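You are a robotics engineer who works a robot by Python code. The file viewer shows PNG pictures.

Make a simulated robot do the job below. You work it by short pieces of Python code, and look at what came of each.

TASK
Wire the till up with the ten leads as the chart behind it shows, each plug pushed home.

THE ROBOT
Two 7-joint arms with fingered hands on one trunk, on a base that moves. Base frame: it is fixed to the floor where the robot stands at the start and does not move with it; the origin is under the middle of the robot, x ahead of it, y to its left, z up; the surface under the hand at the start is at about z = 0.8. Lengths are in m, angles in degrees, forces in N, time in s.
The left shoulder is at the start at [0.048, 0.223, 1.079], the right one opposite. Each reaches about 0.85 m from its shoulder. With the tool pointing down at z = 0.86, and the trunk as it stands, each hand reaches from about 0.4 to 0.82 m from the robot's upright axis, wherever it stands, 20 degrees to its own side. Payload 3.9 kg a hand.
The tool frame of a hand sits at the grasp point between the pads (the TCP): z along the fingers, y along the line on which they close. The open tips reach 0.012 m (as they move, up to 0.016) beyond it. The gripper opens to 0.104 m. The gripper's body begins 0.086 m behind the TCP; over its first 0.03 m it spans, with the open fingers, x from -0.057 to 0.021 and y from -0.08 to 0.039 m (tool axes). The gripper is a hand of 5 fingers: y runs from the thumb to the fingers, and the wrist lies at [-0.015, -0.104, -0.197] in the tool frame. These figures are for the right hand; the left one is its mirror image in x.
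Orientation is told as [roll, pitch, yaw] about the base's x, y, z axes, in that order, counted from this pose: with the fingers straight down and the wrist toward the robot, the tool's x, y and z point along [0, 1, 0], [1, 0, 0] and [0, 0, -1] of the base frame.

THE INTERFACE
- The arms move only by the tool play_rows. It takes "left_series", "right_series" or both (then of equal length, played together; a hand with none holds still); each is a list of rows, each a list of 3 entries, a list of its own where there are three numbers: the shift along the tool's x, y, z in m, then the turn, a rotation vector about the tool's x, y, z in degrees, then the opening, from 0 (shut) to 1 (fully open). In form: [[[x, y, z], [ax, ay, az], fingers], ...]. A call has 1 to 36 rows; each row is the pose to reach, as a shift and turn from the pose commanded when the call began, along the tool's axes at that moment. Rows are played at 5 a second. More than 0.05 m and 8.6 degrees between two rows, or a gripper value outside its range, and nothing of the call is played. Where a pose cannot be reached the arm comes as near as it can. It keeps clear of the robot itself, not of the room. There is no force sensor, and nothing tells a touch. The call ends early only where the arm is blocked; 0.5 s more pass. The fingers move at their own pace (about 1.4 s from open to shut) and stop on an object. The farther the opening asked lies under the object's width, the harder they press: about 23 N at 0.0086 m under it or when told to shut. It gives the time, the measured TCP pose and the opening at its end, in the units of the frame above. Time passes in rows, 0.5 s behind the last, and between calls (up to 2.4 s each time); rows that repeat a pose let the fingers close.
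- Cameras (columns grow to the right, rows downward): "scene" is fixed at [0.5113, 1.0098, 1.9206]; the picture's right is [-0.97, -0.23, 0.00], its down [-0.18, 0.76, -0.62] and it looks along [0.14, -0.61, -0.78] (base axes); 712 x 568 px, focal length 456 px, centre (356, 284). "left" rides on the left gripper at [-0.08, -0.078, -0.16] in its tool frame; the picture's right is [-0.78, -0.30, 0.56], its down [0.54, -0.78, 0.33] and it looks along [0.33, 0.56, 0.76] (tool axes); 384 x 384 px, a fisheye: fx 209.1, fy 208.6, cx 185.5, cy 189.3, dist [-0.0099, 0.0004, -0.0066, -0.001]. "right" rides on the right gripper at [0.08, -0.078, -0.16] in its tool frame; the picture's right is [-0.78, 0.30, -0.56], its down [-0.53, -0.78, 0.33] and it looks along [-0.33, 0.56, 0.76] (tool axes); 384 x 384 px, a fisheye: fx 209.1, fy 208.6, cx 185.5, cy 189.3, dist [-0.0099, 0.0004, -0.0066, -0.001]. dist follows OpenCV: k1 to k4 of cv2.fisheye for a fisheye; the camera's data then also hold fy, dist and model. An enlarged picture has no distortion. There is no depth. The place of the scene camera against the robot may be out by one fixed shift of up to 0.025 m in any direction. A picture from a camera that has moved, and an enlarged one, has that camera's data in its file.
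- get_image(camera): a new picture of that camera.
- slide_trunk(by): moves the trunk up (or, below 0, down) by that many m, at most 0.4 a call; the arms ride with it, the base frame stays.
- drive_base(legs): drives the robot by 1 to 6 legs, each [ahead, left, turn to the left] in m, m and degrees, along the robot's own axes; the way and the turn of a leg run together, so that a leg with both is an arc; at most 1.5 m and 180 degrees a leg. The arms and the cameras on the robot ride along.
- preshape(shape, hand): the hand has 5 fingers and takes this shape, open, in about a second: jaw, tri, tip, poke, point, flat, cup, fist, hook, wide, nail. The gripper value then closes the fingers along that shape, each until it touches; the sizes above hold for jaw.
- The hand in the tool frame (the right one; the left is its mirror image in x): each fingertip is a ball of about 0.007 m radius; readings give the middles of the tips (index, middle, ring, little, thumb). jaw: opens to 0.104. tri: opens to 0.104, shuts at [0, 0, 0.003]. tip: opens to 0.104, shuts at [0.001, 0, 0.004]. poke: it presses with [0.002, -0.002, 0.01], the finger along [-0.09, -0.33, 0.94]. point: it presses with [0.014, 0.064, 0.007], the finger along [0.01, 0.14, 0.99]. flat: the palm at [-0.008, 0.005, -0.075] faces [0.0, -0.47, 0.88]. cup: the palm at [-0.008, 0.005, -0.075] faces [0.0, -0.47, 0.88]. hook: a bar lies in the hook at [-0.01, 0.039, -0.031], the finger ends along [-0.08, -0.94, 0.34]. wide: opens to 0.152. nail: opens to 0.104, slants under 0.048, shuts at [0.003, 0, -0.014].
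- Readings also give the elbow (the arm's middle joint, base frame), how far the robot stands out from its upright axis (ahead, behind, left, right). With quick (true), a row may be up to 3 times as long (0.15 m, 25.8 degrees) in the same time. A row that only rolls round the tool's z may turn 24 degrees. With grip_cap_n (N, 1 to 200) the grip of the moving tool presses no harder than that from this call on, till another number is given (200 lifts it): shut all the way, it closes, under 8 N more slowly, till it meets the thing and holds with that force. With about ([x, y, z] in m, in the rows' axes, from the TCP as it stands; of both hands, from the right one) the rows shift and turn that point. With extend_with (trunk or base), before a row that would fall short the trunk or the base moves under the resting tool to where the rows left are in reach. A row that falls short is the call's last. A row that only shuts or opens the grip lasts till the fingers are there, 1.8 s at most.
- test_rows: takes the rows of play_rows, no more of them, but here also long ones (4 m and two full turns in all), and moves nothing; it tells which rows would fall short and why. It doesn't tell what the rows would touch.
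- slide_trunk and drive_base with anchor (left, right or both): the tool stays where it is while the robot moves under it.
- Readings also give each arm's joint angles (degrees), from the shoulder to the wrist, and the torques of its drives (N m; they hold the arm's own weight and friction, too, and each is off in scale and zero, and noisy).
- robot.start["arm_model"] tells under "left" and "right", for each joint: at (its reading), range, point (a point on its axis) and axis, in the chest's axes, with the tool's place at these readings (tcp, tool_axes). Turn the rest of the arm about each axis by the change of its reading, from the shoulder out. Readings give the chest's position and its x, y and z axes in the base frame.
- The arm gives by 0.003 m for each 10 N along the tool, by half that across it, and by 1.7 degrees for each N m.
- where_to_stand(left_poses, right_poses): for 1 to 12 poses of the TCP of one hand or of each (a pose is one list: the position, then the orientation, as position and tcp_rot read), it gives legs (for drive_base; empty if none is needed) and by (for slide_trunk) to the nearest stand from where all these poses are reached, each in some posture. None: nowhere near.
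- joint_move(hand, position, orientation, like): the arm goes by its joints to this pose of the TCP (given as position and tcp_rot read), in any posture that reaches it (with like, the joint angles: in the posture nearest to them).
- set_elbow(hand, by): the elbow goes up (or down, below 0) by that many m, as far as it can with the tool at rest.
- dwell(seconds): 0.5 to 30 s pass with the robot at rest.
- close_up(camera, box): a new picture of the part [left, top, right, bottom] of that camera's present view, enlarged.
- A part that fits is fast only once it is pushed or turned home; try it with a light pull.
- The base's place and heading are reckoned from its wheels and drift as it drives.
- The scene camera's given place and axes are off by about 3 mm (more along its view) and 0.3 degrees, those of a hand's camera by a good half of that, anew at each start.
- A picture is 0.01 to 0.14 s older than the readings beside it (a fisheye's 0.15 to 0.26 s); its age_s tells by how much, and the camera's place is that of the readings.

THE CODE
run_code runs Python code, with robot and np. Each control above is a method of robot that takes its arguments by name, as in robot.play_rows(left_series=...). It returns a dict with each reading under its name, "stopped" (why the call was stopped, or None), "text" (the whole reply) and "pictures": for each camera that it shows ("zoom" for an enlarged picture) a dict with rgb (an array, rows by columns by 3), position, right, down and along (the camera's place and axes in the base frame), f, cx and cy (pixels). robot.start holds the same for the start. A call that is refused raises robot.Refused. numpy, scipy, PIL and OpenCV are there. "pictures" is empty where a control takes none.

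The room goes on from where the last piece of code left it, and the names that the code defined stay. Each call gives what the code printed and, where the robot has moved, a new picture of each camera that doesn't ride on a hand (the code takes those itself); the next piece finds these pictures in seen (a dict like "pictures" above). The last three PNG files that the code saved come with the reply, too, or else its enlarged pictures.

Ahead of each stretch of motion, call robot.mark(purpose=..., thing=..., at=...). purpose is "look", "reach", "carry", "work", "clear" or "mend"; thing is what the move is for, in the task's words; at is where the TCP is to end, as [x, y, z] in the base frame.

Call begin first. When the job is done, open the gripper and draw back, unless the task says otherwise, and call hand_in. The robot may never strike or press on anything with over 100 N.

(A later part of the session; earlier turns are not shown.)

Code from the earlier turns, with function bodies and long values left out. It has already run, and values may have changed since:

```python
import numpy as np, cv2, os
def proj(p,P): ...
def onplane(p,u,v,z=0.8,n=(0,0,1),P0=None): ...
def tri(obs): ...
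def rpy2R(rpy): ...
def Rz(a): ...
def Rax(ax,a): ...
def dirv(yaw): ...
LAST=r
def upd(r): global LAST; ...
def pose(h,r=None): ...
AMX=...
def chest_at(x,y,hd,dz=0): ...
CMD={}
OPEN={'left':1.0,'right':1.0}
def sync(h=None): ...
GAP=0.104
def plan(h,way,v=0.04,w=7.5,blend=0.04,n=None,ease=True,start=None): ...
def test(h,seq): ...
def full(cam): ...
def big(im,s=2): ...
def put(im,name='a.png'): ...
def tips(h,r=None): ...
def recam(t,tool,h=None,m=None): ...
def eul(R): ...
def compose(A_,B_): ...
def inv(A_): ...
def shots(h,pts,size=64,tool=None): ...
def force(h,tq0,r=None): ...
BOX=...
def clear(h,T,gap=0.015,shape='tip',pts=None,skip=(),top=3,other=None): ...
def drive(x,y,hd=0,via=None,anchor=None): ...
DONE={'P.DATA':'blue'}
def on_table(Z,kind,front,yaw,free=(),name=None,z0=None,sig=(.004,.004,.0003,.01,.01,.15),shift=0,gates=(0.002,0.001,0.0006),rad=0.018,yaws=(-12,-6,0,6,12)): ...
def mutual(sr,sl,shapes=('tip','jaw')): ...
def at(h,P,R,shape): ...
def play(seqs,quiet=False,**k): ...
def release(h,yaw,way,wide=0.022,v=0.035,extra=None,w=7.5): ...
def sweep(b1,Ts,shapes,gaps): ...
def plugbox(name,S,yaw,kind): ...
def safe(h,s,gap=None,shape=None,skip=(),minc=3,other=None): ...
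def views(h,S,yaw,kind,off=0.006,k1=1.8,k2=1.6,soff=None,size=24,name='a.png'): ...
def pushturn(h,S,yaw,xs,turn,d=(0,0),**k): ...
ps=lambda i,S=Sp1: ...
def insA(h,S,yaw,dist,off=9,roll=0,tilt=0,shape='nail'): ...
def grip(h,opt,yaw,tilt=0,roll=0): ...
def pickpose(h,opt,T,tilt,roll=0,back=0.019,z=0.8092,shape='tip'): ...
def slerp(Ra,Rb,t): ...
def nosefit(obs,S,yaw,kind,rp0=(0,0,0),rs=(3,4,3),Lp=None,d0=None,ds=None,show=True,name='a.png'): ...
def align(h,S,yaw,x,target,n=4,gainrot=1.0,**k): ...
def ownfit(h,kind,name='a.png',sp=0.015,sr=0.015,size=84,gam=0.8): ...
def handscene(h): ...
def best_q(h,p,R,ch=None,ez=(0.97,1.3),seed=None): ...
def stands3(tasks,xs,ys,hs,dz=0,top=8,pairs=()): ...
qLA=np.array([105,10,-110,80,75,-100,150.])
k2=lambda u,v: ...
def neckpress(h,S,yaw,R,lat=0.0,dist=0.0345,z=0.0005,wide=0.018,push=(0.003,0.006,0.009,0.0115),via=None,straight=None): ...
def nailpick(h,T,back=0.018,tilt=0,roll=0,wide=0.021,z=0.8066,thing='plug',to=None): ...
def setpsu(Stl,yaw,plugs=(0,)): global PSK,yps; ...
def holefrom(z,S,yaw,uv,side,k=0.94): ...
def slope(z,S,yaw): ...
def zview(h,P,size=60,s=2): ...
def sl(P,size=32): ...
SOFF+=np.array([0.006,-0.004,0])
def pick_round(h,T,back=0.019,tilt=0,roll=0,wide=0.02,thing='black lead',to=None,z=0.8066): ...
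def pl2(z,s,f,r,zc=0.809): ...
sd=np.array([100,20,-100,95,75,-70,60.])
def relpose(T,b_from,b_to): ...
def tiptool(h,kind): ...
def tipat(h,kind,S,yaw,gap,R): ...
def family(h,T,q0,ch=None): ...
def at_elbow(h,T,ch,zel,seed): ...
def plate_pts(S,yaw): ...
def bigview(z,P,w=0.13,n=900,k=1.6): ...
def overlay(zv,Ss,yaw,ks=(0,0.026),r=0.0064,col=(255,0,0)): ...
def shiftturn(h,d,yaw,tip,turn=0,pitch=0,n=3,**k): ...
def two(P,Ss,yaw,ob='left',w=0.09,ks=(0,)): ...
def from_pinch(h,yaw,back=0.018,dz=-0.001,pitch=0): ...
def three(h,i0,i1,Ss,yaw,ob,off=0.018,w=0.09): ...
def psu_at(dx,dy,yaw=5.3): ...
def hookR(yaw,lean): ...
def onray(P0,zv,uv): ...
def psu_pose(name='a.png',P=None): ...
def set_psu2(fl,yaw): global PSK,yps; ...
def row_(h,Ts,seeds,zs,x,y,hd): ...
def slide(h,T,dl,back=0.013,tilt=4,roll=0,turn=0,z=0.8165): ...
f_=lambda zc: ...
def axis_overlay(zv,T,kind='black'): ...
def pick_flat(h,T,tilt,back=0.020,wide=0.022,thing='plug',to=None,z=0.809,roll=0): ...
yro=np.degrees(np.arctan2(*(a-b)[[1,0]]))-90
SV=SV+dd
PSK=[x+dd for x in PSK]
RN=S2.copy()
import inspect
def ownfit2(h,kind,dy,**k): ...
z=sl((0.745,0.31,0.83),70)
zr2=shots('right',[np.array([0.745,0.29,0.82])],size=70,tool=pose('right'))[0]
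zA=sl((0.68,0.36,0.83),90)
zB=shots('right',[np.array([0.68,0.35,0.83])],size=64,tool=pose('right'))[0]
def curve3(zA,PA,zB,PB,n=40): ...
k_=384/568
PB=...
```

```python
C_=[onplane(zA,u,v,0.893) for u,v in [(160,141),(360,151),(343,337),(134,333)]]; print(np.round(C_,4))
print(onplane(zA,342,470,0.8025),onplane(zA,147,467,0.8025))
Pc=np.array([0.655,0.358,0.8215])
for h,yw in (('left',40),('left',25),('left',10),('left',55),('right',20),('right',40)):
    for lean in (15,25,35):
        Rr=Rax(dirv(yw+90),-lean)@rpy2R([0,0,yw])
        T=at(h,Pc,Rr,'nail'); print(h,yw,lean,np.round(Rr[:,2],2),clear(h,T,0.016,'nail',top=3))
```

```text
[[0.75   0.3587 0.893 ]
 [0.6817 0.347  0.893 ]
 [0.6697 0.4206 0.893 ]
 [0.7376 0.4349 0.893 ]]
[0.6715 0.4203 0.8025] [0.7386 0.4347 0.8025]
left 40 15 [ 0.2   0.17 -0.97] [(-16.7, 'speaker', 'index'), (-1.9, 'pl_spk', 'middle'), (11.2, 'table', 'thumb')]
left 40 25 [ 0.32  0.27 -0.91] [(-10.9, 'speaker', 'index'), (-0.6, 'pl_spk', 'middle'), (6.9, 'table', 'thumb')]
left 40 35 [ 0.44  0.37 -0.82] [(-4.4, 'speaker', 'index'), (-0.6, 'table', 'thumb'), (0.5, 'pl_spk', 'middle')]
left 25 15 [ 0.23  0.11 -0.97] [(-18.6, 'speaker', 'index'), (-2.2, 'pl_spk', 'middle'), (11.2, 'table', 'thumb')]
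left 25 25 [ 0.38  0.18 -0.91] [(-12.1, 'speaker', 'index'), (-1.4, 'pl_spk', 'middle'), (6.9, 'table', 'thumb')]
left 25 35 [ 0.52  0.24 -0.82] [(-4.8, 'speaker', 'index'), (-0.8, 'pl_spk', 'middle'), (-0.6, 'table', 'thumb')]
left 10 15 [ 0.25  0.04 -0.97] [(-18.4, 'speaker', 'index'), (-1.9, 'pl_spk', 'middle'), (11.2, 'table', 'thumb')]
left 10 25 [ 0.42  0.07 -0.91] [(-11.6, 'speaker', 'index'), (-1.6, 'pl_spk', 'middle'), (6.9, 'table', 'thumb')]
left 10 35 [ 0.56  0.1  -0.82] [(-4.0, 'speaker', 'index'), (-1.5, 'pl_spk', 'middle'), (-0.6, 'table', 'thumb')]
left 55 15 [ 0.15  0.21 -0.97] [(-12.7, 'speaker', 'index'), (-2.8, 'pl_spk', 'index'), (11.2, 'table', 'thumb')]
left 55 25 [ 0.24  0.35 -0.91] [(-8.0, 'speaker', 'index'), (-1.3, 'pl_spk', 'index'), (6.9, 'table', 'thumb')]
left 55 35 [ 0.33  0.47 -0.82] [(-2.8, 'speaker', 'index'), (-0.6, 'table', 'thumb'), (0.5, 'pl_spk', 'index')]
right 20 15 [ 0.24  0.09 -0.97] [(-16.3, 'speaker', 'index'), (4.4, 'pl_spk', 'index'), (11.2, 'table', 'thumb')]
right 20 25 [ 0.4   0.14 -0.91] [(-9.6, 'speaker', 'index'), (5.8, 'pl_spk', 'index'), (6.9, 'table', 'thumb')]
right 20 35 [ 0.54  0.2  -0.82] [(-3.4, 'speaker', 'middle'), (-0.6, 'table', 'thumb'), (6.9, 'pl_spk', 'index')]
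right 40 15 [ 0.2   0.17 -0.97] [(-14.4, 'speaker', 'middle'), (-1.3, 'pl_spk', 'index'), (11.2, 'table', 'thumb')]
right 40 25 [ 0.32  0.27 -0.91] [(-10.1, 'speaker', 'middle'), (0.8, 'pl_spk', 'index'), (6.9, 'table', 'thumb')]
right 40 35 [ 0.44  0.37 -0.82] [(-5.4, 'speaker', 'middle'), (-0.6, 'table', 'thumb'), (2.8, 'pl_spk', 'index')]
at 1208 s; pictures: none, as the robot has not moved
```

```python
BOX['speaker']=((0.6697,0.4206),10.5,0.069,0.077,0.8,0.894)
plugbox('rtnet',RN,yro,'yellow')
zq=sl((0.535,0.46,0.81),40); TA2=on_table([zq],'blue',(0.545,0.45),-42,name='a.png',z0=0.8025)
PT=np.array([-0.014,0.064,0.007])   # left pressing point
def hookpose(P,yw,lean):
    Rr=Rax(dirv(yw+90),-lean)@rpy2R([0,0,yw]); return (np.array(P,float)-Rr@PT,Rr)
H0=hookpose((0.665,0.366,0.806),45,3); H1=hookpose((0.53,0.31,0.806),60,-3)
TP2=(np.array([0.635,0.315,0.8075]),Rz(-5))
SSC=np.array([0.835,0.63,0.8257])
tasks=[('left',H0,'tip',sd),('left',H1,'tip',sd),('left',pickpose('left','A',TP2,13),'tip',qLA),('left',insA('left',SV,5,0.02,off=5,tilt=13,shape='tip'),'tip',qLA),
       ('left',pickpose('left','A',TA2,7),'tip',sd),('left',insA('left',SSC,4.4,0.02,off=5,tilt=7,shape='tip'),'tip',qLA),('right',(np.array([0.90,0.19,0.96]),CMD['right'][1]),'nail',np.array(LAST['right_joint angles']))]
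stands3(tasks,[0.17,0.20,0.23],[0.12,0.17,0.22,0.27],[0,6,12,18],top=10)
```

```text
blue front [0.5361 0.455  0.8079] rpy [ -0.9   0.2 -44.5] (621, 0.15, array([], dtype=float64)) {}
at 1208 s; pictures: a.png
```

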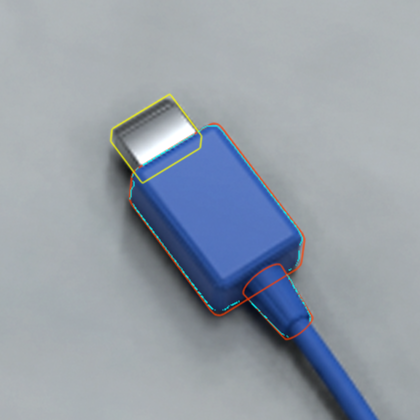

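```python
print(AMX['left']['rng'])
def each(tasks,x,y,hd,dz=0):
    ch=chest_at(x,y,hd,dz); o=[]
    for h,T_,shape,seed in tasks:
        b=best_q(h,T_[0],T_[1],ch,ez=(1.0,1.35),seed=seed); o.append(None if b is None else (round(b[0]),int(b[1][3]),int(b[1][6])))
    print((x,y,hd),o)
for st_ in [(0.2,0.2,10),(0.15,0.2,10),(0.1,0.2,10),(0.15,0.1,10),(0.15,0.3,0),(0.2,0.3,0),(0.24,0.2,10)]: each(tasks,*st_)
```

```text
[[ -66.  170.]
 [ -23.  147.]
 [-147.  147.]
 [   2.  144.]
 [-164.  164.]
 [-115.  115.]
 [-172.  172.]]
(0.2, 0.2, 10) [(25, 118, 145), None, None, None, None, (28, 47, 121), (14, 15, -66)]
(0.15, 0.2, 10) [(26, 108, 136), (7, 117, 164), (3, 97, 168), None, (7, 136, 122), None, None]
(0.1, 0.2, 10) [(28, 97, 128), (15, 108, 156), (10, 85, 160), None, (17, 126, 122), None, None]
(0.15, 0.1, 10) [(27, 115, 126), (12, 129, 159), (9, 106, 163), None, (10, 133, 108), None, None]
(0.15, 0.3, 0) [(24, 104, 146), None, None, None, (4, 140, 145), (25, 46, 128), None]
(0.2, 0.3, 0) [(17, 113, 154), None, None, (22, 39, 130), None, (22, 67, 139), None]
(0.24, 0.2, 10) [(18, 125, 152), None, None, (25, 42, 125), None, (27, 64, 130), (40, 48, -51)]
at 1208 s; pictures: none, as the robot has not moved
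```

```python
B1=(0.12,0.15,10)
def rel_to_now(T,b1):
    b0=np.array(LAST['robot x, y, heading']); B0=(np.array([b0[0],b0[1],0]),Rz(b0[2])); B=(np.array([b1[0],b1[1],0]),Rz(b1[2]))
    return compose(B0,compose(inv(B),T))
Hh=hookpose((0.655,0.365,0.965),45,3); Tl=rel_to_now(Hh,B1); print(Tl[0],eul(Tl[1]))
pl,Rl=CMD['left']
sL=release('left',yro,[(np.array([0.895,0.322,0.93]),Rl,0.022/GAP,0.03),(Tl[0],Tl[1],0.022/GAP)])
pr,Rr=CMD['right']
sR=plan('right',[(pr+np.array([0.0,0,0.115]),Rr,0)],n=len(sL))
print(len(sL),len(sR)); safe('left',sL,shape='tip',skip=('pl_rtnet',)); safe('right',sR,shape='nail'); mutual(sR,sL,('nail','tip'))
sweep(B1,{'left':Tl,'right':sR[-1][:2]},{'left':'tip','right':'nail'},{'left':0.1,'right':0})
print(LAST['right_elbow'],LAST['left_elbow'])
```

```text
[0.7761 0.2732 0.9686] [177.   0. 131.]
16 16
left 16 rows; clear (7.3, 'router', 'thumb', 1) q [ 120.   24.  -99.  108.   73. -101.  114.] OK
right 16 rows; clear (68.6, 'wall', 'palm', 0) q [116.  14. -90.  26. 127. -90. -60.] OK
mutual (66.5, 'other wrist', 'index')
sweep left (66.6, 'speaker', 'index')
sweep right (66.1, 'printer', 'index')
[0.6717, -0.1702, 1.1138] [0.6363, 0.3416, 1.065]
at 1208 s; pictures: scene
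```

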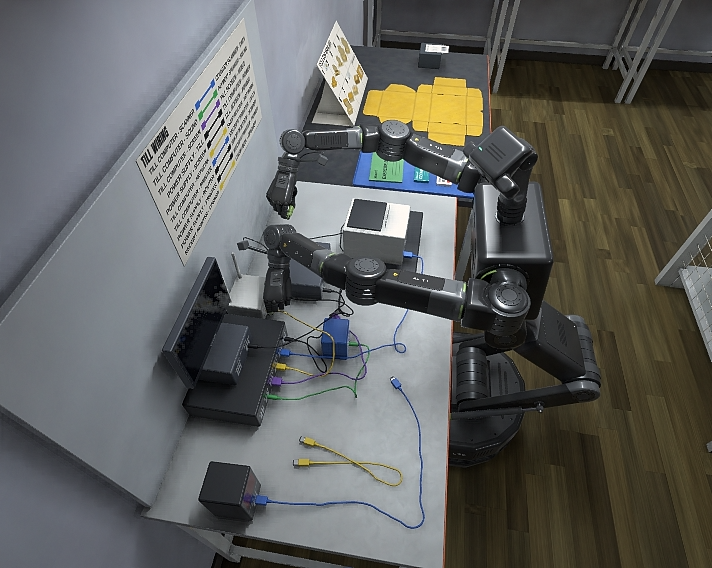

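```python
robot.mark(purpose='clear',thing='yellow plug in router NETWORK',at=[float(v) for v in Tl[0]])
play({'left':sL,'right':sR},quiet=True)
z1=bigview(sl(RN-dirv(yro)*0.015,26),RN-dirv(yro)*0.015,0.09,600,1.5)
z2=bigview(shots('right',[RN-dirv(yro)*0.015],size=40,tool=pose('right'))[0],RN-dirv(yro)*0.015,0.09,600,1.5)
put(np.hstack([z1['rgb'],z2['rgb']]),'a.png')
print(LAST['left_position'],LAST['right_position'],LAST['right_elbow'],LAST['left_elbow'])
```

```text
[0.7775, 0.2765, 0.9672] [0.9456, 0.0592, 1.0659] [0.6697, -0.1264, 1.1696] [0.5725, 0.4866, 1.2198]
at 1213 s; pictures: scene, a.png
```

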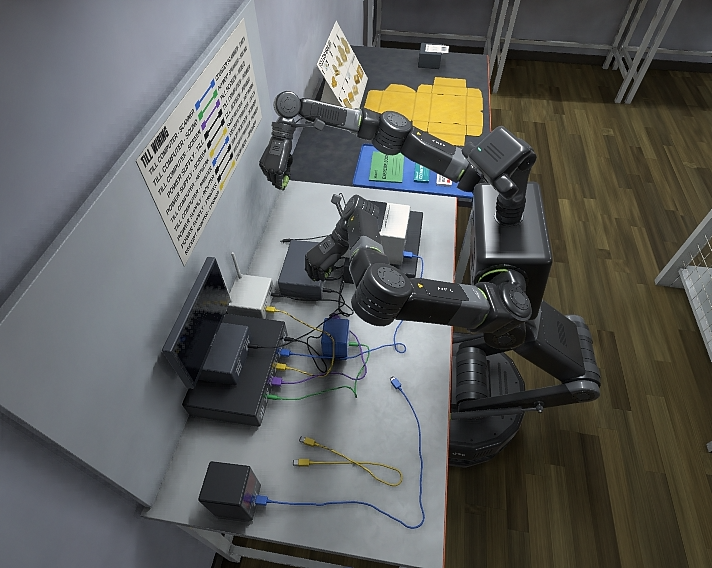

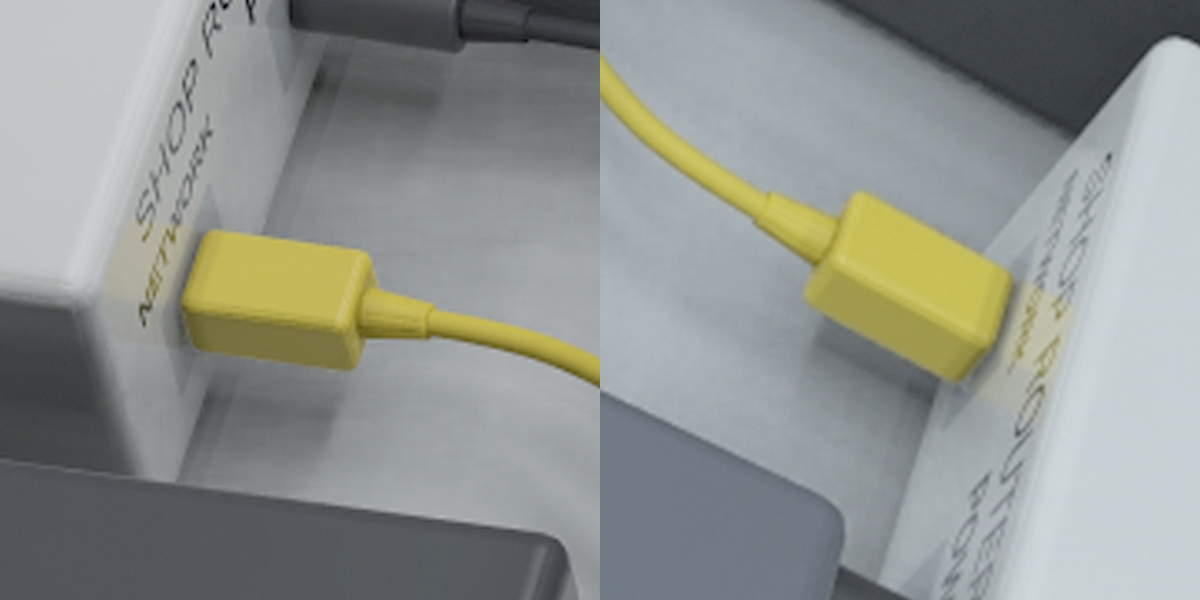

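```python
robot.mark(purpose='reach',thing='purple screen lead',at=[float(v) for v in Hh[0]])
drive(*B1)
upd(robot.preshape(shape='point',hand='left')); sync('left')
print(LAST['left_position'],LAST['left_tcp_rot'],LAST['left_fingertips'],LAST['left_finger_gap'],OPEN)
print(SOFF)
zl=full('left'); zr=full('right'); put(np.hstack([big(zl['rgb']),big(zr['rgb'])]),'h.png')
```

```text
base [0.1199, 0.1461, 10.3] None
[0.5979, 0.333, 0.9696] [0.1, -2.9, 45.2] [[-0.0145, 0.0664, -0.0023], [0.0087, -0.0076, -0.0512], [0.0251, -0.0103, -0.0588], [0.0374, -0.0104, -0.0607], [-0.0178, 0.0324, -0.0268]] 0.0002 {'left': np.float64(0.21153846153846154), 'right': np.float64(0.0)}
[-0.0057  0.0133  0.    ]
at 1216 s; pictures: scene, h.png
```

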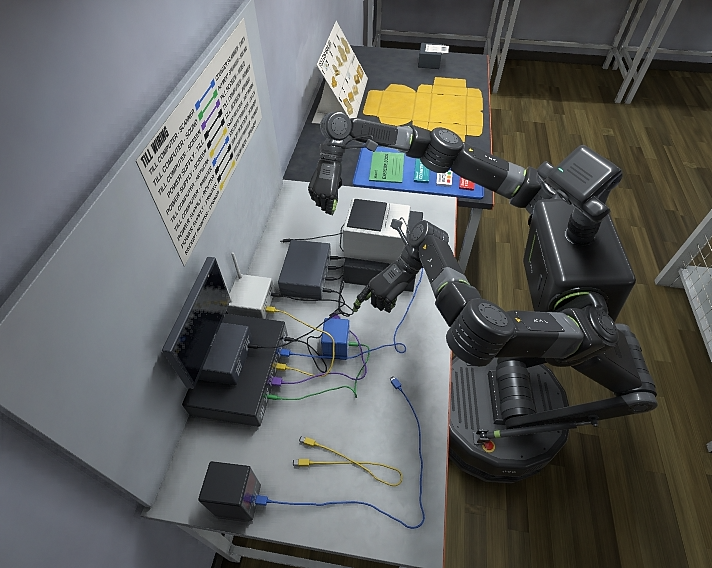

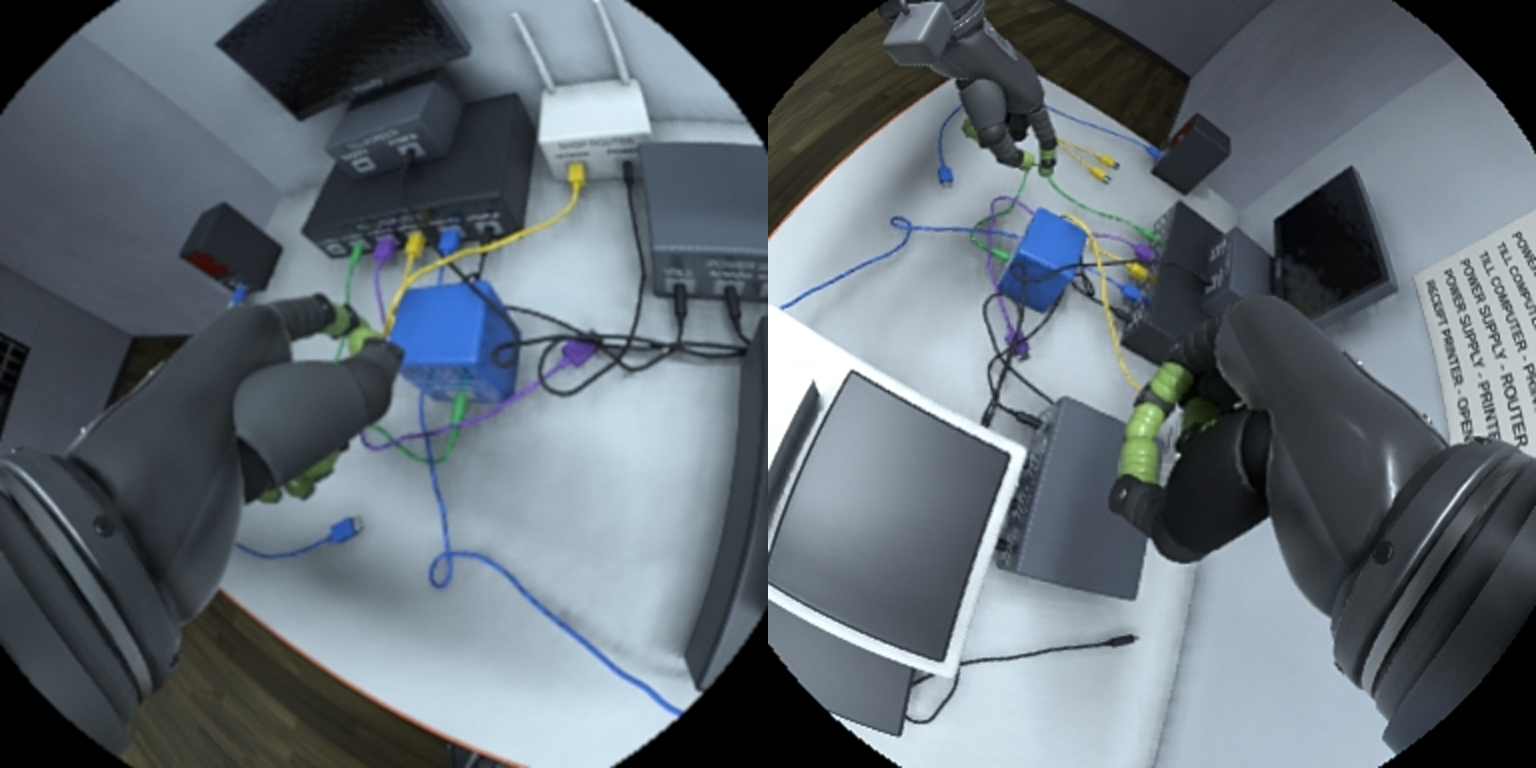

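```python
OPEN['left']=1.0
Pg=np.array([0.665,0.366,0.82])
zL=bigview(shots('left',[Pg],size=90,tool=pose('left'))[0],Pg,0.13,600,1.3)
zR=bigview(shots('right',[Pg],size=64,tool=pose('right'))[0],Pg,0.13,600,1.3)
zS=bigview(sl(Pg,56),Pg,0.13,600,1.3)
def mk(z,P,col=(255,0,0)):
    im=z['rgb'].copy()
    for p_ in np.atleast_2d(P): cv2.circle(im,tuple(int(round(v)) for v in proj(z,p_)),3,col,-1)
    return im
pts=[Pg,[0.6817,0.347,0.8025],[0.6817,0.347,0.893],[0.6697,0.4206,0.893],[0.75,0.3587,0.893],[0.641,0.378,0.826]]
put(np.hstack([mk(z_,pts) for z_ in (zL,zR,zS)]),'a.png')
Pp=np.array([0.79,0.15,0.826])
put(np.hstack([bigview(shots('left',[Pp],size=110,tool=pose('left'))[0],Pp,0.2,700,1.8)['rgb'],bigview(sl(Pp,80),Pp,0.2,700,1.8)['rgb']]),'b.png')
```

```text
at 1216 s; pictures: a.png, b.png
```

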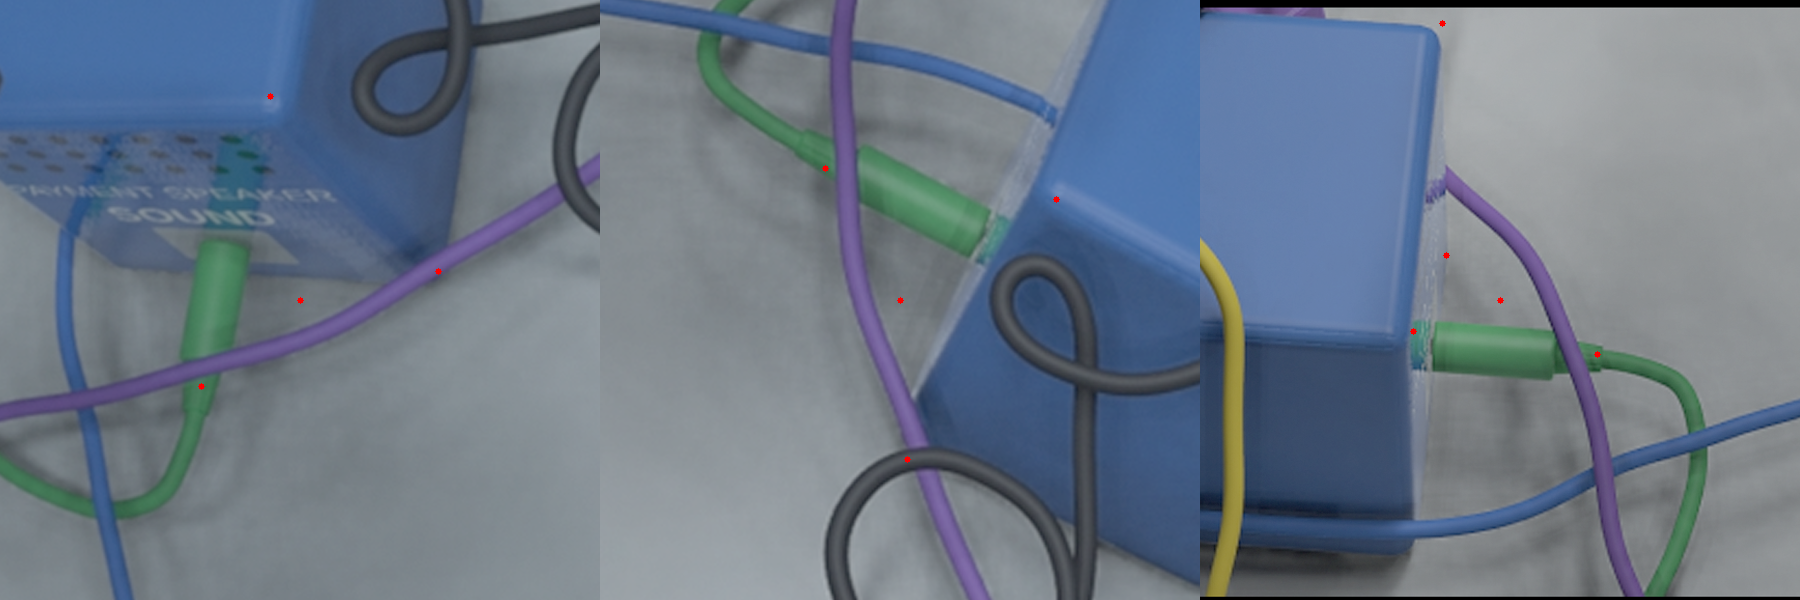

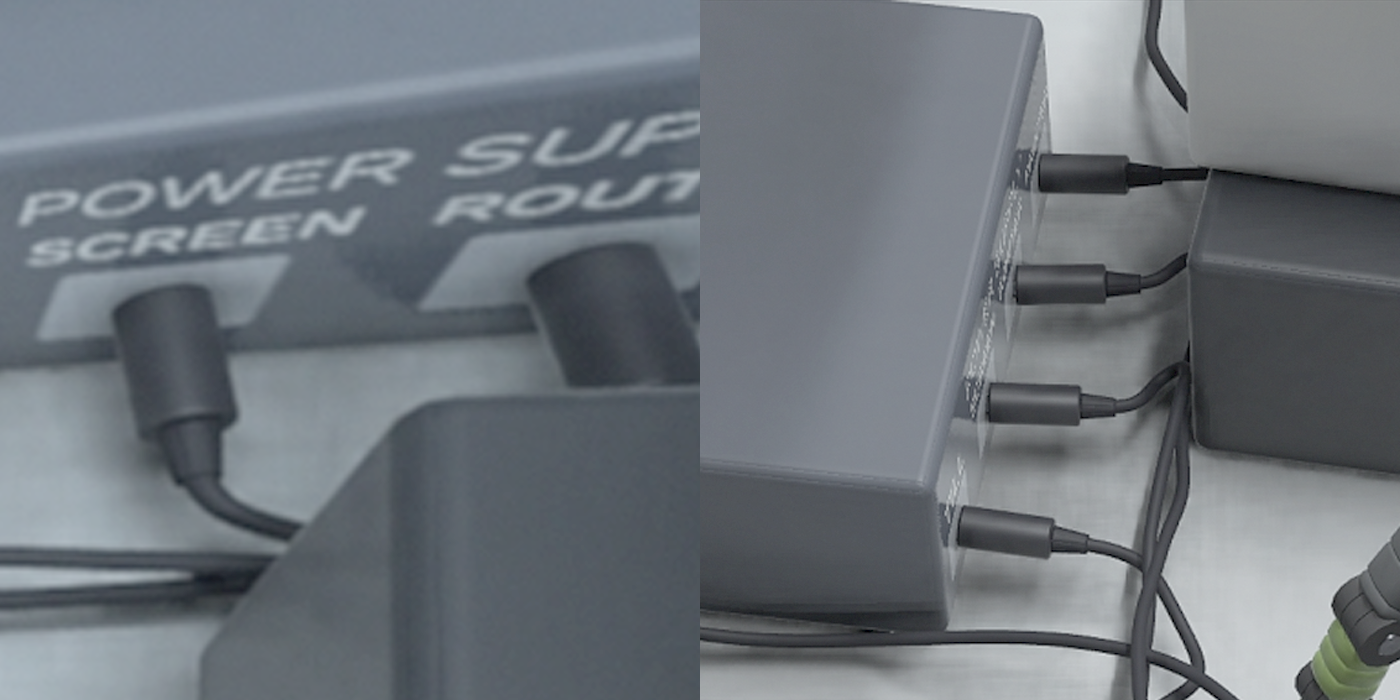

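```python
ims=[]
for S_ in PSK:
    P_=S_-dirv(6)*0.012; ims.append(bigview(sl(P_,20),P_,0.05,450,2.2)['rgb'])
put(np.hstack(ims),'b.png')
print('green front',tri([(zL,223,252),(zR,978-600,236),(zS,1434-1200,346)]))
print('green neck end',tri([(zL,196,414),(zR,800-600,138),(zS,1601-1200,359)]))
print('green neck end hands',tri([(zL,196,414),(zR,800-600,138)]))
print('top corner',tri([(zL,272,105),(zR,1052-600,197),(zS,1438-1200,30)]))
PB=[(845,20),(840,100),(847,180),(851,260),(865,325),(895,385),(920,445),(945,515),(980,595)]
curve3(zL,[(100,396),(200,368),(260,352),(320,332),(380,298),(440,262),(500,226),(550,195)],zR,[(u-600,v) for u,v in PB])
print(tri([(zL,402,125),(zR,1035-600,262)]))
```

```text
green front (array([0.6718, 0.3842, 0.8267]), [np.float64(0.0019928624035312425), np.float64(0.0017743995062104233), np.float64(0.003239623421288083)])
green neck end (array([0.6365, 0.3786, 0.8266]), [np.float64(0.0022186792286109833), np.float64(0.0022995580272632578), np.float64(0.0033585164563242143)])
green neck end hands (array([0.6349, 0.3743, 0.8326]), [np.float64(0.0009928385972151571), np.float64(0.0009928385972152337)])
top corner (array([0.6814, 0.3477, 0.8912]), [np.float64(0.0006922003512626777), np.float64(0.0006723832676192311), np.float64(0.0008908690306617956)])
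(100, 396) [([0.633, 0.3997, 0.8266], np.float64(0.0))]
(200, 368) [([0.6447, 0.3798, 0.8255], np.float64(0.0))]
(260, 352) [([0.6517, 0.3696, 0.8224], np.float64(0.0)), ([0.6681, 0.4152, 0.7298], np.float64(1.7))]
(320, 332) [([0.6607, 0.3626, 0.8137], np.float64(0.0)), ([0.6644, 0.3707, 0.7964], np.float64(0.0)), ([0.6902, 0.4284, 0.6744], np.float64(0.0)), ([0.6938, 0.4363, 0.6576], np.float64(0.0))]
(380, 298) [([0.6643, 0.341, 0.8401], np.float64(0.2)), ([0.6919, 0.3906, 0.7278], np.float64(0.5))]
(440, 262) [([0.6666, 0.3217, 0.8658], np.float64(0.4)), ([0.6925, 0.36, 0.7726], np.float64(0.7))]
(500, 226) [([0.6685, 0.3059, 0.8867], np.float64(0.6)), ([0.693, 0.3362, 0.8076], np.float64(0.9))]
(550, 195) [([0.6698, 0.2948, 0.9016], np.float64(0.6)), ([0.6933, 0.3199, 0.8316], np.float64(0.9))]
(array([0.6823, 0.3254, 0.8959]), [np.float64(0.004485903820083815), np.float64(0.0044859038200841216)])
at 1216 s; pictures: b.png
```

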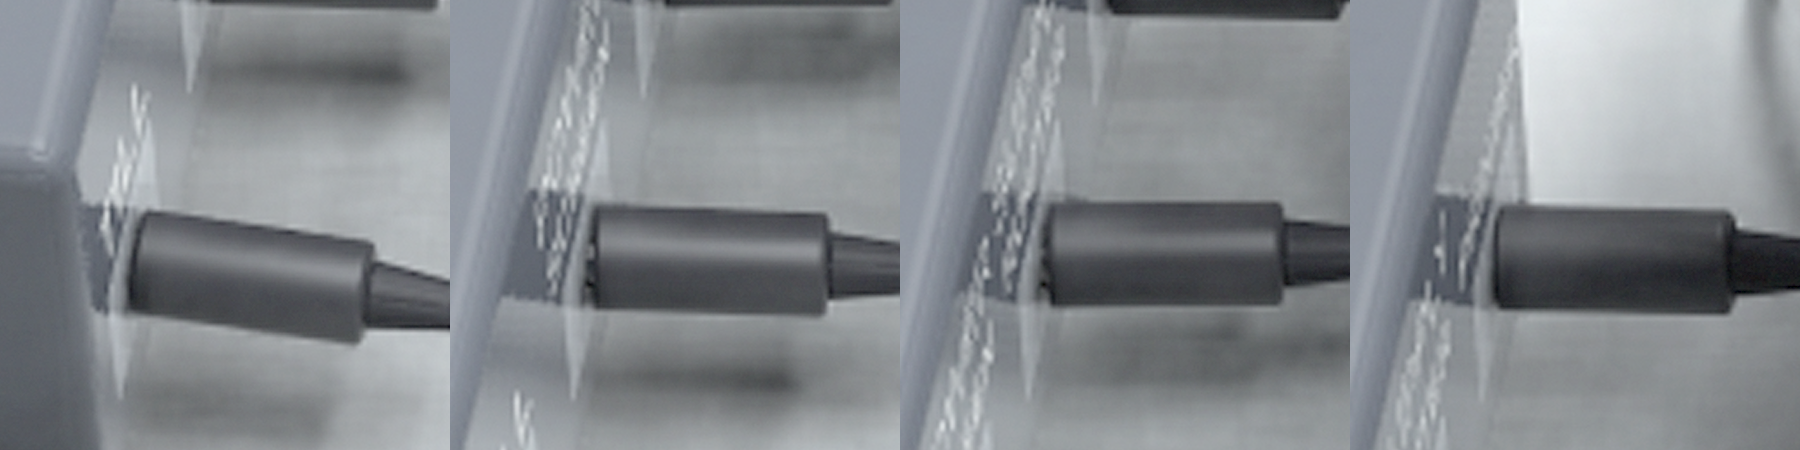

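```python
TIPP=np.array(LAST['left_fingertips'][0])
def hookpose2(P,yw,lean,ax=10.5):
    Rr=Rax(dirv(ax+90),-lean)@rpy2R([0,0,yw]); return (np.array(P,float)-Rr@TIPP,Rr)
zf=full('scene'); zf=dict(zf); zf['position']=np.array(zf['position'])+SOFF
print([np.round(onplane(zf,u,v,0.806),3).tolist() for u,v in [(401,348),(397,337),(403,320),(412,300),(380,347)]])
Ha=hookpose2((0.6635,0.366,0.905),45,7); Hb=hookpose2((0.6655,0.3665,0.845),45,7)
s=plan('left',[(Ha[0],Ha[1],1.0,0.02),(Hb[0],Hb[1],1.0)],v=0.025)
print(test('left',s)[:200])
robot.mark(purpose='reach',thing='purple screen lead',at=[float(v) for v in Hb[0]-[0,0,0.03]])
play({'left':s},quiet=True)
print(tips('left')[[0,4]],LAST['left_fingertips'])
zR=bigview(shots('right',[Pg],size=64,tool=pose('right'))[0],Pg,0.13,600,1.3)
zL=bigview(shots('left',[Pg],size=140,tool=pose('left'))[0],Pg,0.13,600,1.3)
zS=bigview(sl(Pg,56),Pg,0.13,600,1.3)
t_=tips('left')[0]; pts=[t_,t_-[0,0,0.02],t_-[0,0,0.03]]
put(np.hstack([mk(z_,pts) for z_ in (zL,zR,zS)]),'a.png')
```

```text
[[0.532, 0.352, 0.806], [0.55, 0.319, 0.806], [0.542, 0.257, 0.806], [0.528, 0.178, 0.806], [0.591, 0.362, 0.806]]
every row is in reach
left fingertips at the last pose, as now bent (base frame): [[0.665, 0.367, 0.845], [0.591, 0.33, 0.885], [0.578, 0.34, 0.891], [0.568, 0.348, 0.891], [0.642, 0.34, 0.866]]
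[[0.663  0.3652 0.8419]
 [0.6402 0.3391 0.8651]] [[-0.0129, 0.0627, -0.0001], [0.009, -0.0069, -0.0576], [0.0254, -0.0098, -0.0619], [0.0366, -0.0097, -0.0668], [-0.017, 0.0306, -0.0263]]
at 1218 s; pictures: scene, a.png
```

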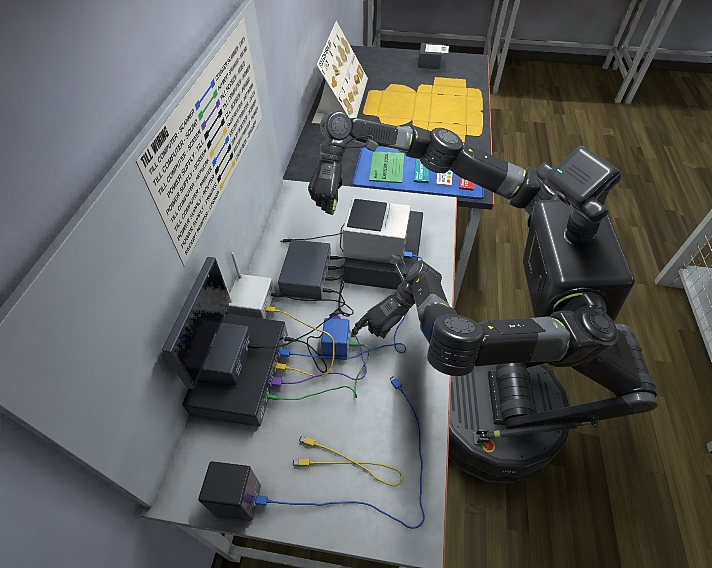

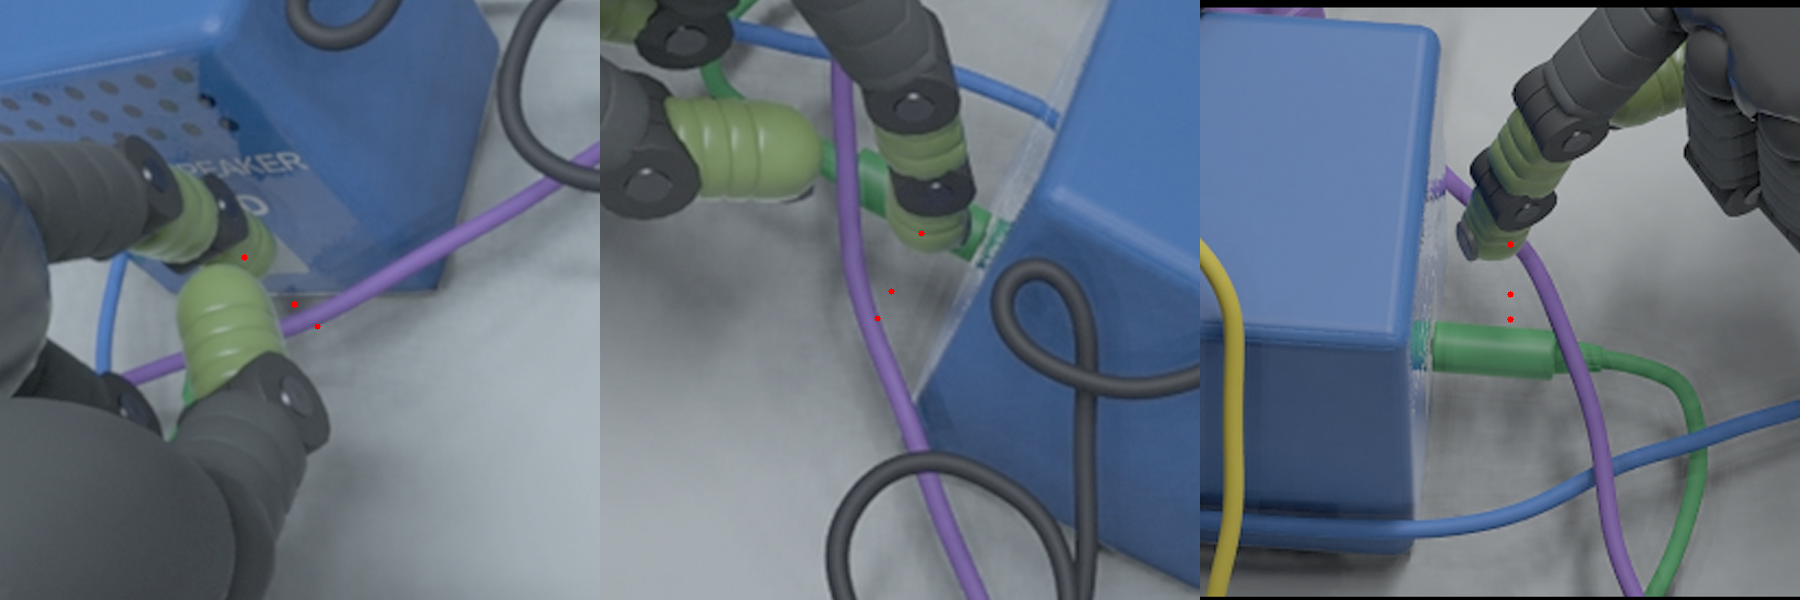

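```python
TIPP=np.array(LAST['left_fingertips'][0])
W=[hookpose2((0.6632,0.3655,0.8145),45,7),hookpose2((0.64,0.354,0.8135),45,-2),hookpose2((0.60,0.338,0.813),45,-13),hookpose2((0.57,0.329,0.813),45,-15)]
s1=plan('left',[(W[0][0],W[0][1],1.0)],v=0.012)
s2=plan('left',[(w_[0],w_[1],1.0,0.01) for w_ in W[1:]],v=0.014,w=4,start=s1[-1])
print(len(s1),len(s2),test('left',s1+s2)[:300])
robot.mark(purpose='work',thing='draw the purple lead out from under the black leads',at=[float(v) for v in W[-1][0]])
tq0=np.array(LAST['left_joint torques'])
play({'left':s1+s2},quiet=True)
print(tips('left')[[0,4]],force('left',tq0))
z=sl((0.65,0.36,0.82),130); put(z['rgb'],'s.png')
zl=full('left'); zr=shots('right',[np.array([0.65,0.33,0.82])],size=130,tool=pose('right'))[0]; put(np.hstack([big(zl['rgb']),big(zr['rgb'])]),'h.png')
```

```text
5 10 every row is in reach
left fingertips at the last pose, as now bent (base frame): [[0.571, 0.33, 0.812], [0.522, 0.299, 0.886], [0.51, 0.308, 0.893], [0.504, 0.318, 0.9], [0.558, 0.306, 0.845]]
[[0.571  0.3301 0.8138]
 [0.5586 0.3057 0.8452]] [-0.3 -0.4 -1.6]
at 1222 s; pictures: scene, s.png, h.png
```

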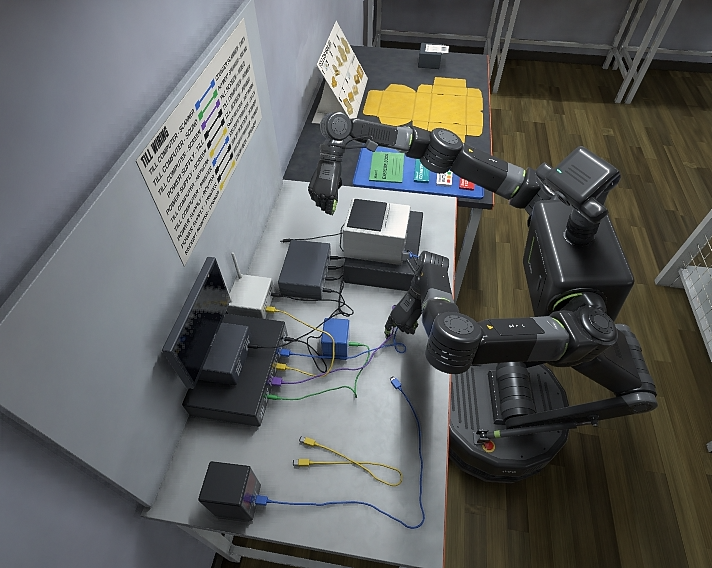

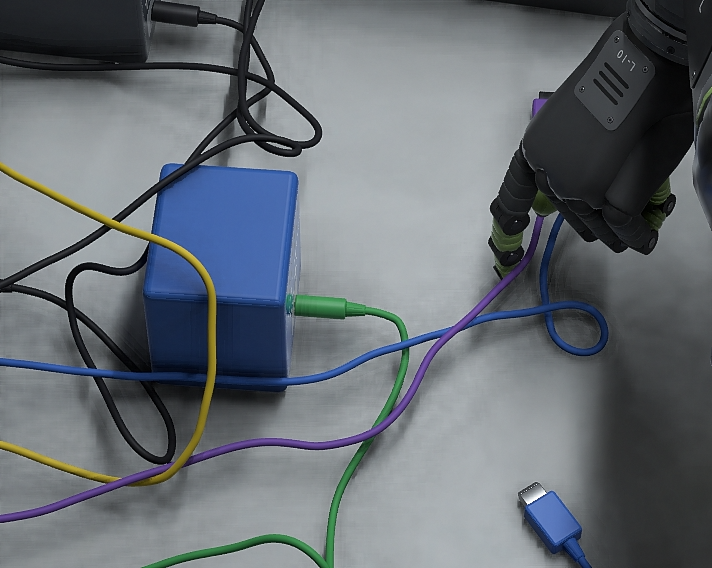

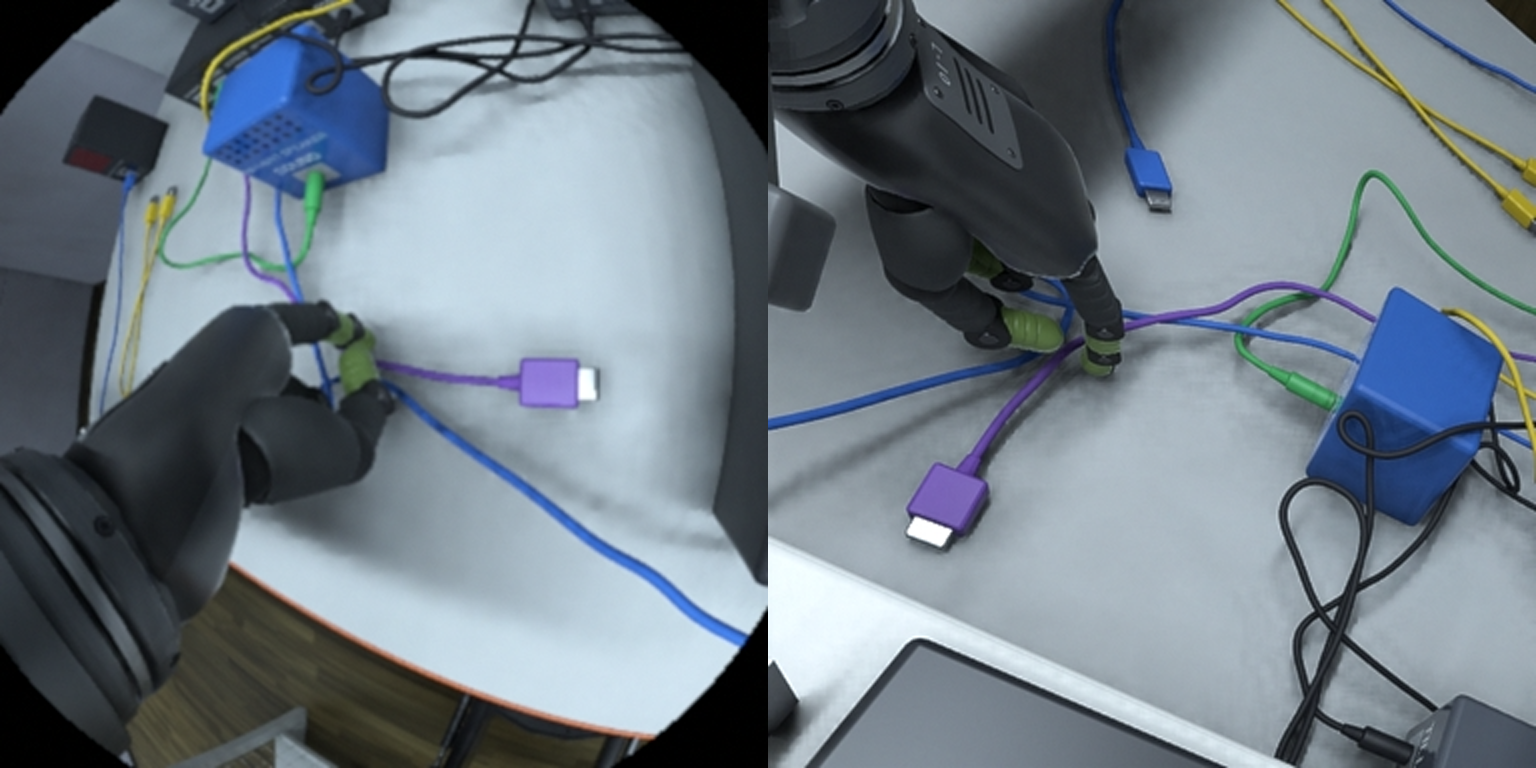

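```python
P_=onplane(zr,(948-768)/2,497/2,0.812); print(P_, onplane(zr,(930-768)/2,532/2,0.81))
T0_=(np.array([0.572,0.212,0.8075]),Rz(-85))
Th=pickpose('left','A',T0_,13,z=0.90); p,R=CMD['left']
s=plan('left',[(p+np.array([0.004,0.002,0.05]),R,1.0,0.03),(Th[0]+[0,0.02,0],Th[1],1.0)],v=0.035)
print(test('left',s)[:100],clear('left',(s[-1][0],s[-1][1]),0.104,'tip'))
robot.mark(purpose='reach',thing='purple screen plug',at=[float(v) for v in Th[0]-[0,0,0.09]])
play({'left':s},quiet=True)
upd(robot.preshape(shape='tip',hand='left')); OPEN['left']=1.0
zl=full('left'); zr=shots('right',[np.array([0.60,0.25,0.82])],size=130,tool=pose('right'))[0]; put(np.hstack([big(zl['rgb']),big(zr['rgb'])]),'h.png')
z=sl((0.60,0.27,0.82),130); put(z['rgb'],'s.png')
```

```text
[0.5658 0.2294 0.812 ] [0.5698 0.2121 0.81  ]
every row is in reach
left fingertips at the last pose, as now bent (base frame): [[0.634, 0.246, 0. [(92.6, 'table', 'index'), (95.9, 'speaker', 'index'), (96.2, 'cash', 'thumb')]
at 1225 s; pictures: scene, h.png, s.png
```

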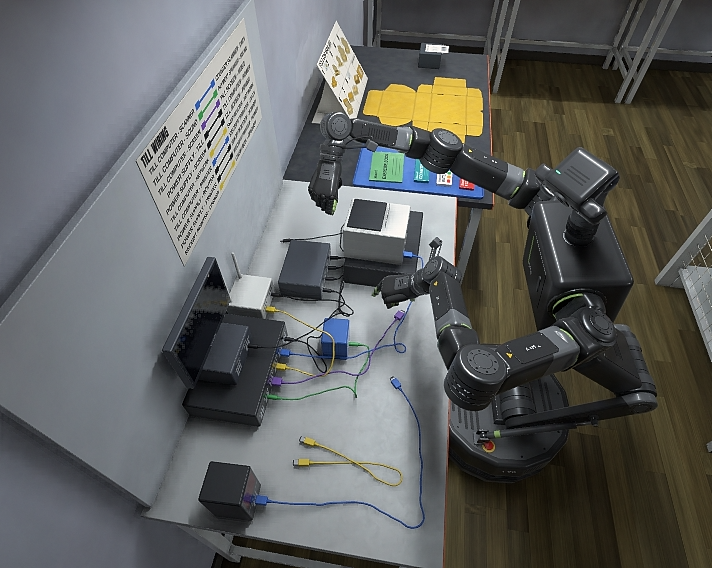

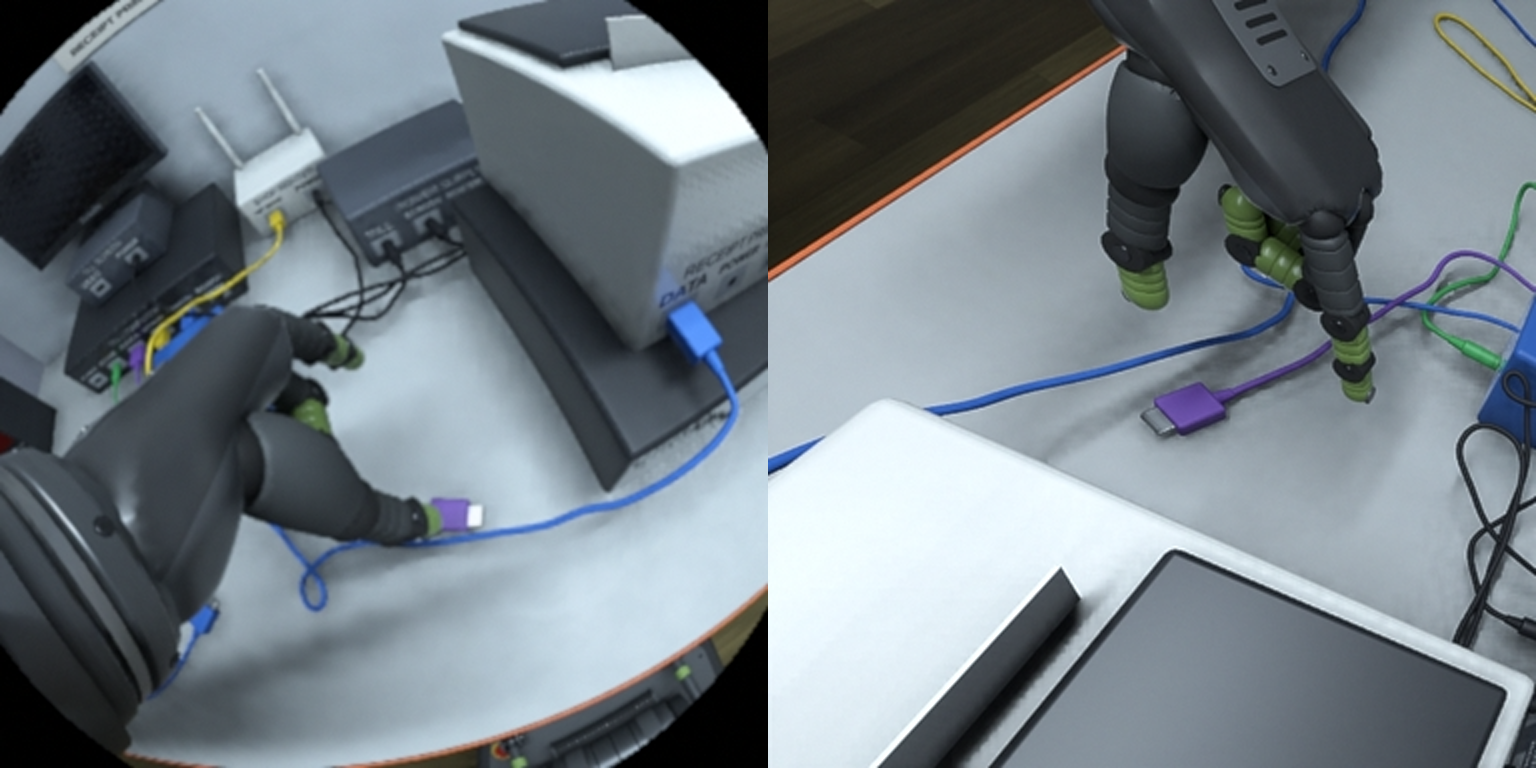

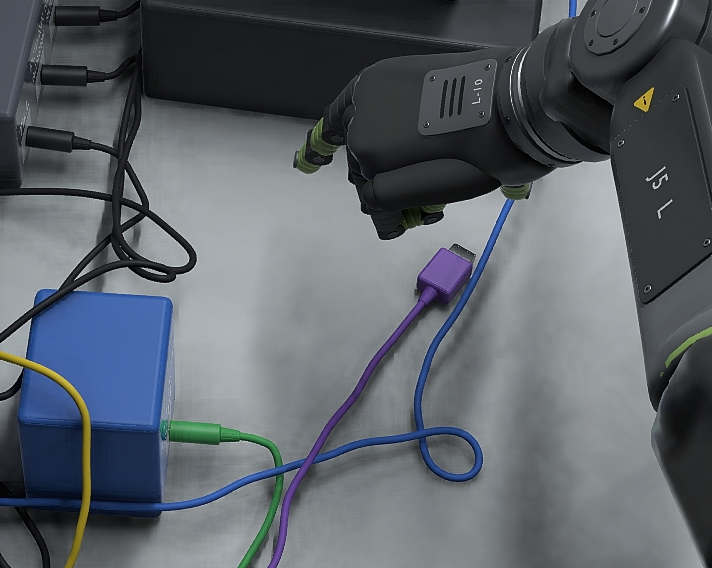

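```python
P_=onplane(z,452,258,0.8125); print(P_)
zq=sl(P_,36); zrq=shots('right',[P_],size=40,tool=pose('right'))[0]
TPs=on_table([zq],'purple',P_[:2],-115,name='a.png',z0=0.8025,rad=0.012)
TPr=on_table([zrq],'purple',P_[:2],-115,name='b.png',z0=0.8025,rad=0.012)
zlr=recam(dict(zl,cam='left'),pose('left'))
PBr=[((u-768)/2,v/2) for u,v in [(940,411),(1000,396),(1050,380),(1100,367),(1150,352),(1200,341),(1250,333),(1280,315),(1290,298)]]
curve3(zlr,[(u/2,v/2) for u,v in [(600,508),(550,522),(500,531),(450,538),(400,544),(350,546)]],zr,PBr)
curve3(z,[(503,215),(487,255),(470,290),(450,322),(432,352),(420,395)],zr,PBr)
```

```text
[0.5538 0.2356 0.8125]
purple front [0.551  0.2326 0.8075] rpy [  -0.1    0.  -113. ] (393, 0.16, array([], dtype=float64)) {}
purple front [0.5474 0.2333 0.8076] rpy [  -0.1    0.1 -111.1] (284, 0.15, array([], dtype=float64)) {}
(300.0, 254.0) [([0.5145, 0.1636, 0.8683], np.float64(0.1))]
(275.0, 261.0) [([0.5193, 0.1888, 0.858], np.float64(0.0))]
(250.0, 265.5) [([0.5256, 0.2152, 0.8504], np.float64(0.0))]
(225.0, 269.0) [([0.5326, 0.2436, 0.8425], np.float64(0.1))]
(200.0, 272.0) [([0.5408, 0.2769, 0.8292], np.float64(0.0))]
(175.0, 273.0) [([0.5509, 0.3137, 0.82], np.float64(0.1))]
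(503, 215) [([0.5305, 0.2282, 0.8494], np.float64(0.1))]
(487, 255) [([0.5348, 0.2499, 0.8412], np.float64(0.1))]
(470, 290) [([0.5401, 0.2693, 0.8343], np.float64(0.0))]
(450, 322) [([0.5473, 0.2879, 0.8288], np.float64(0.0))]
(432, 352) [([0.5533, 0.3075, 0.8273], np.float64(0.0))]
(420, 395) []
at 1225 s; pictures: a.png, b.png
```

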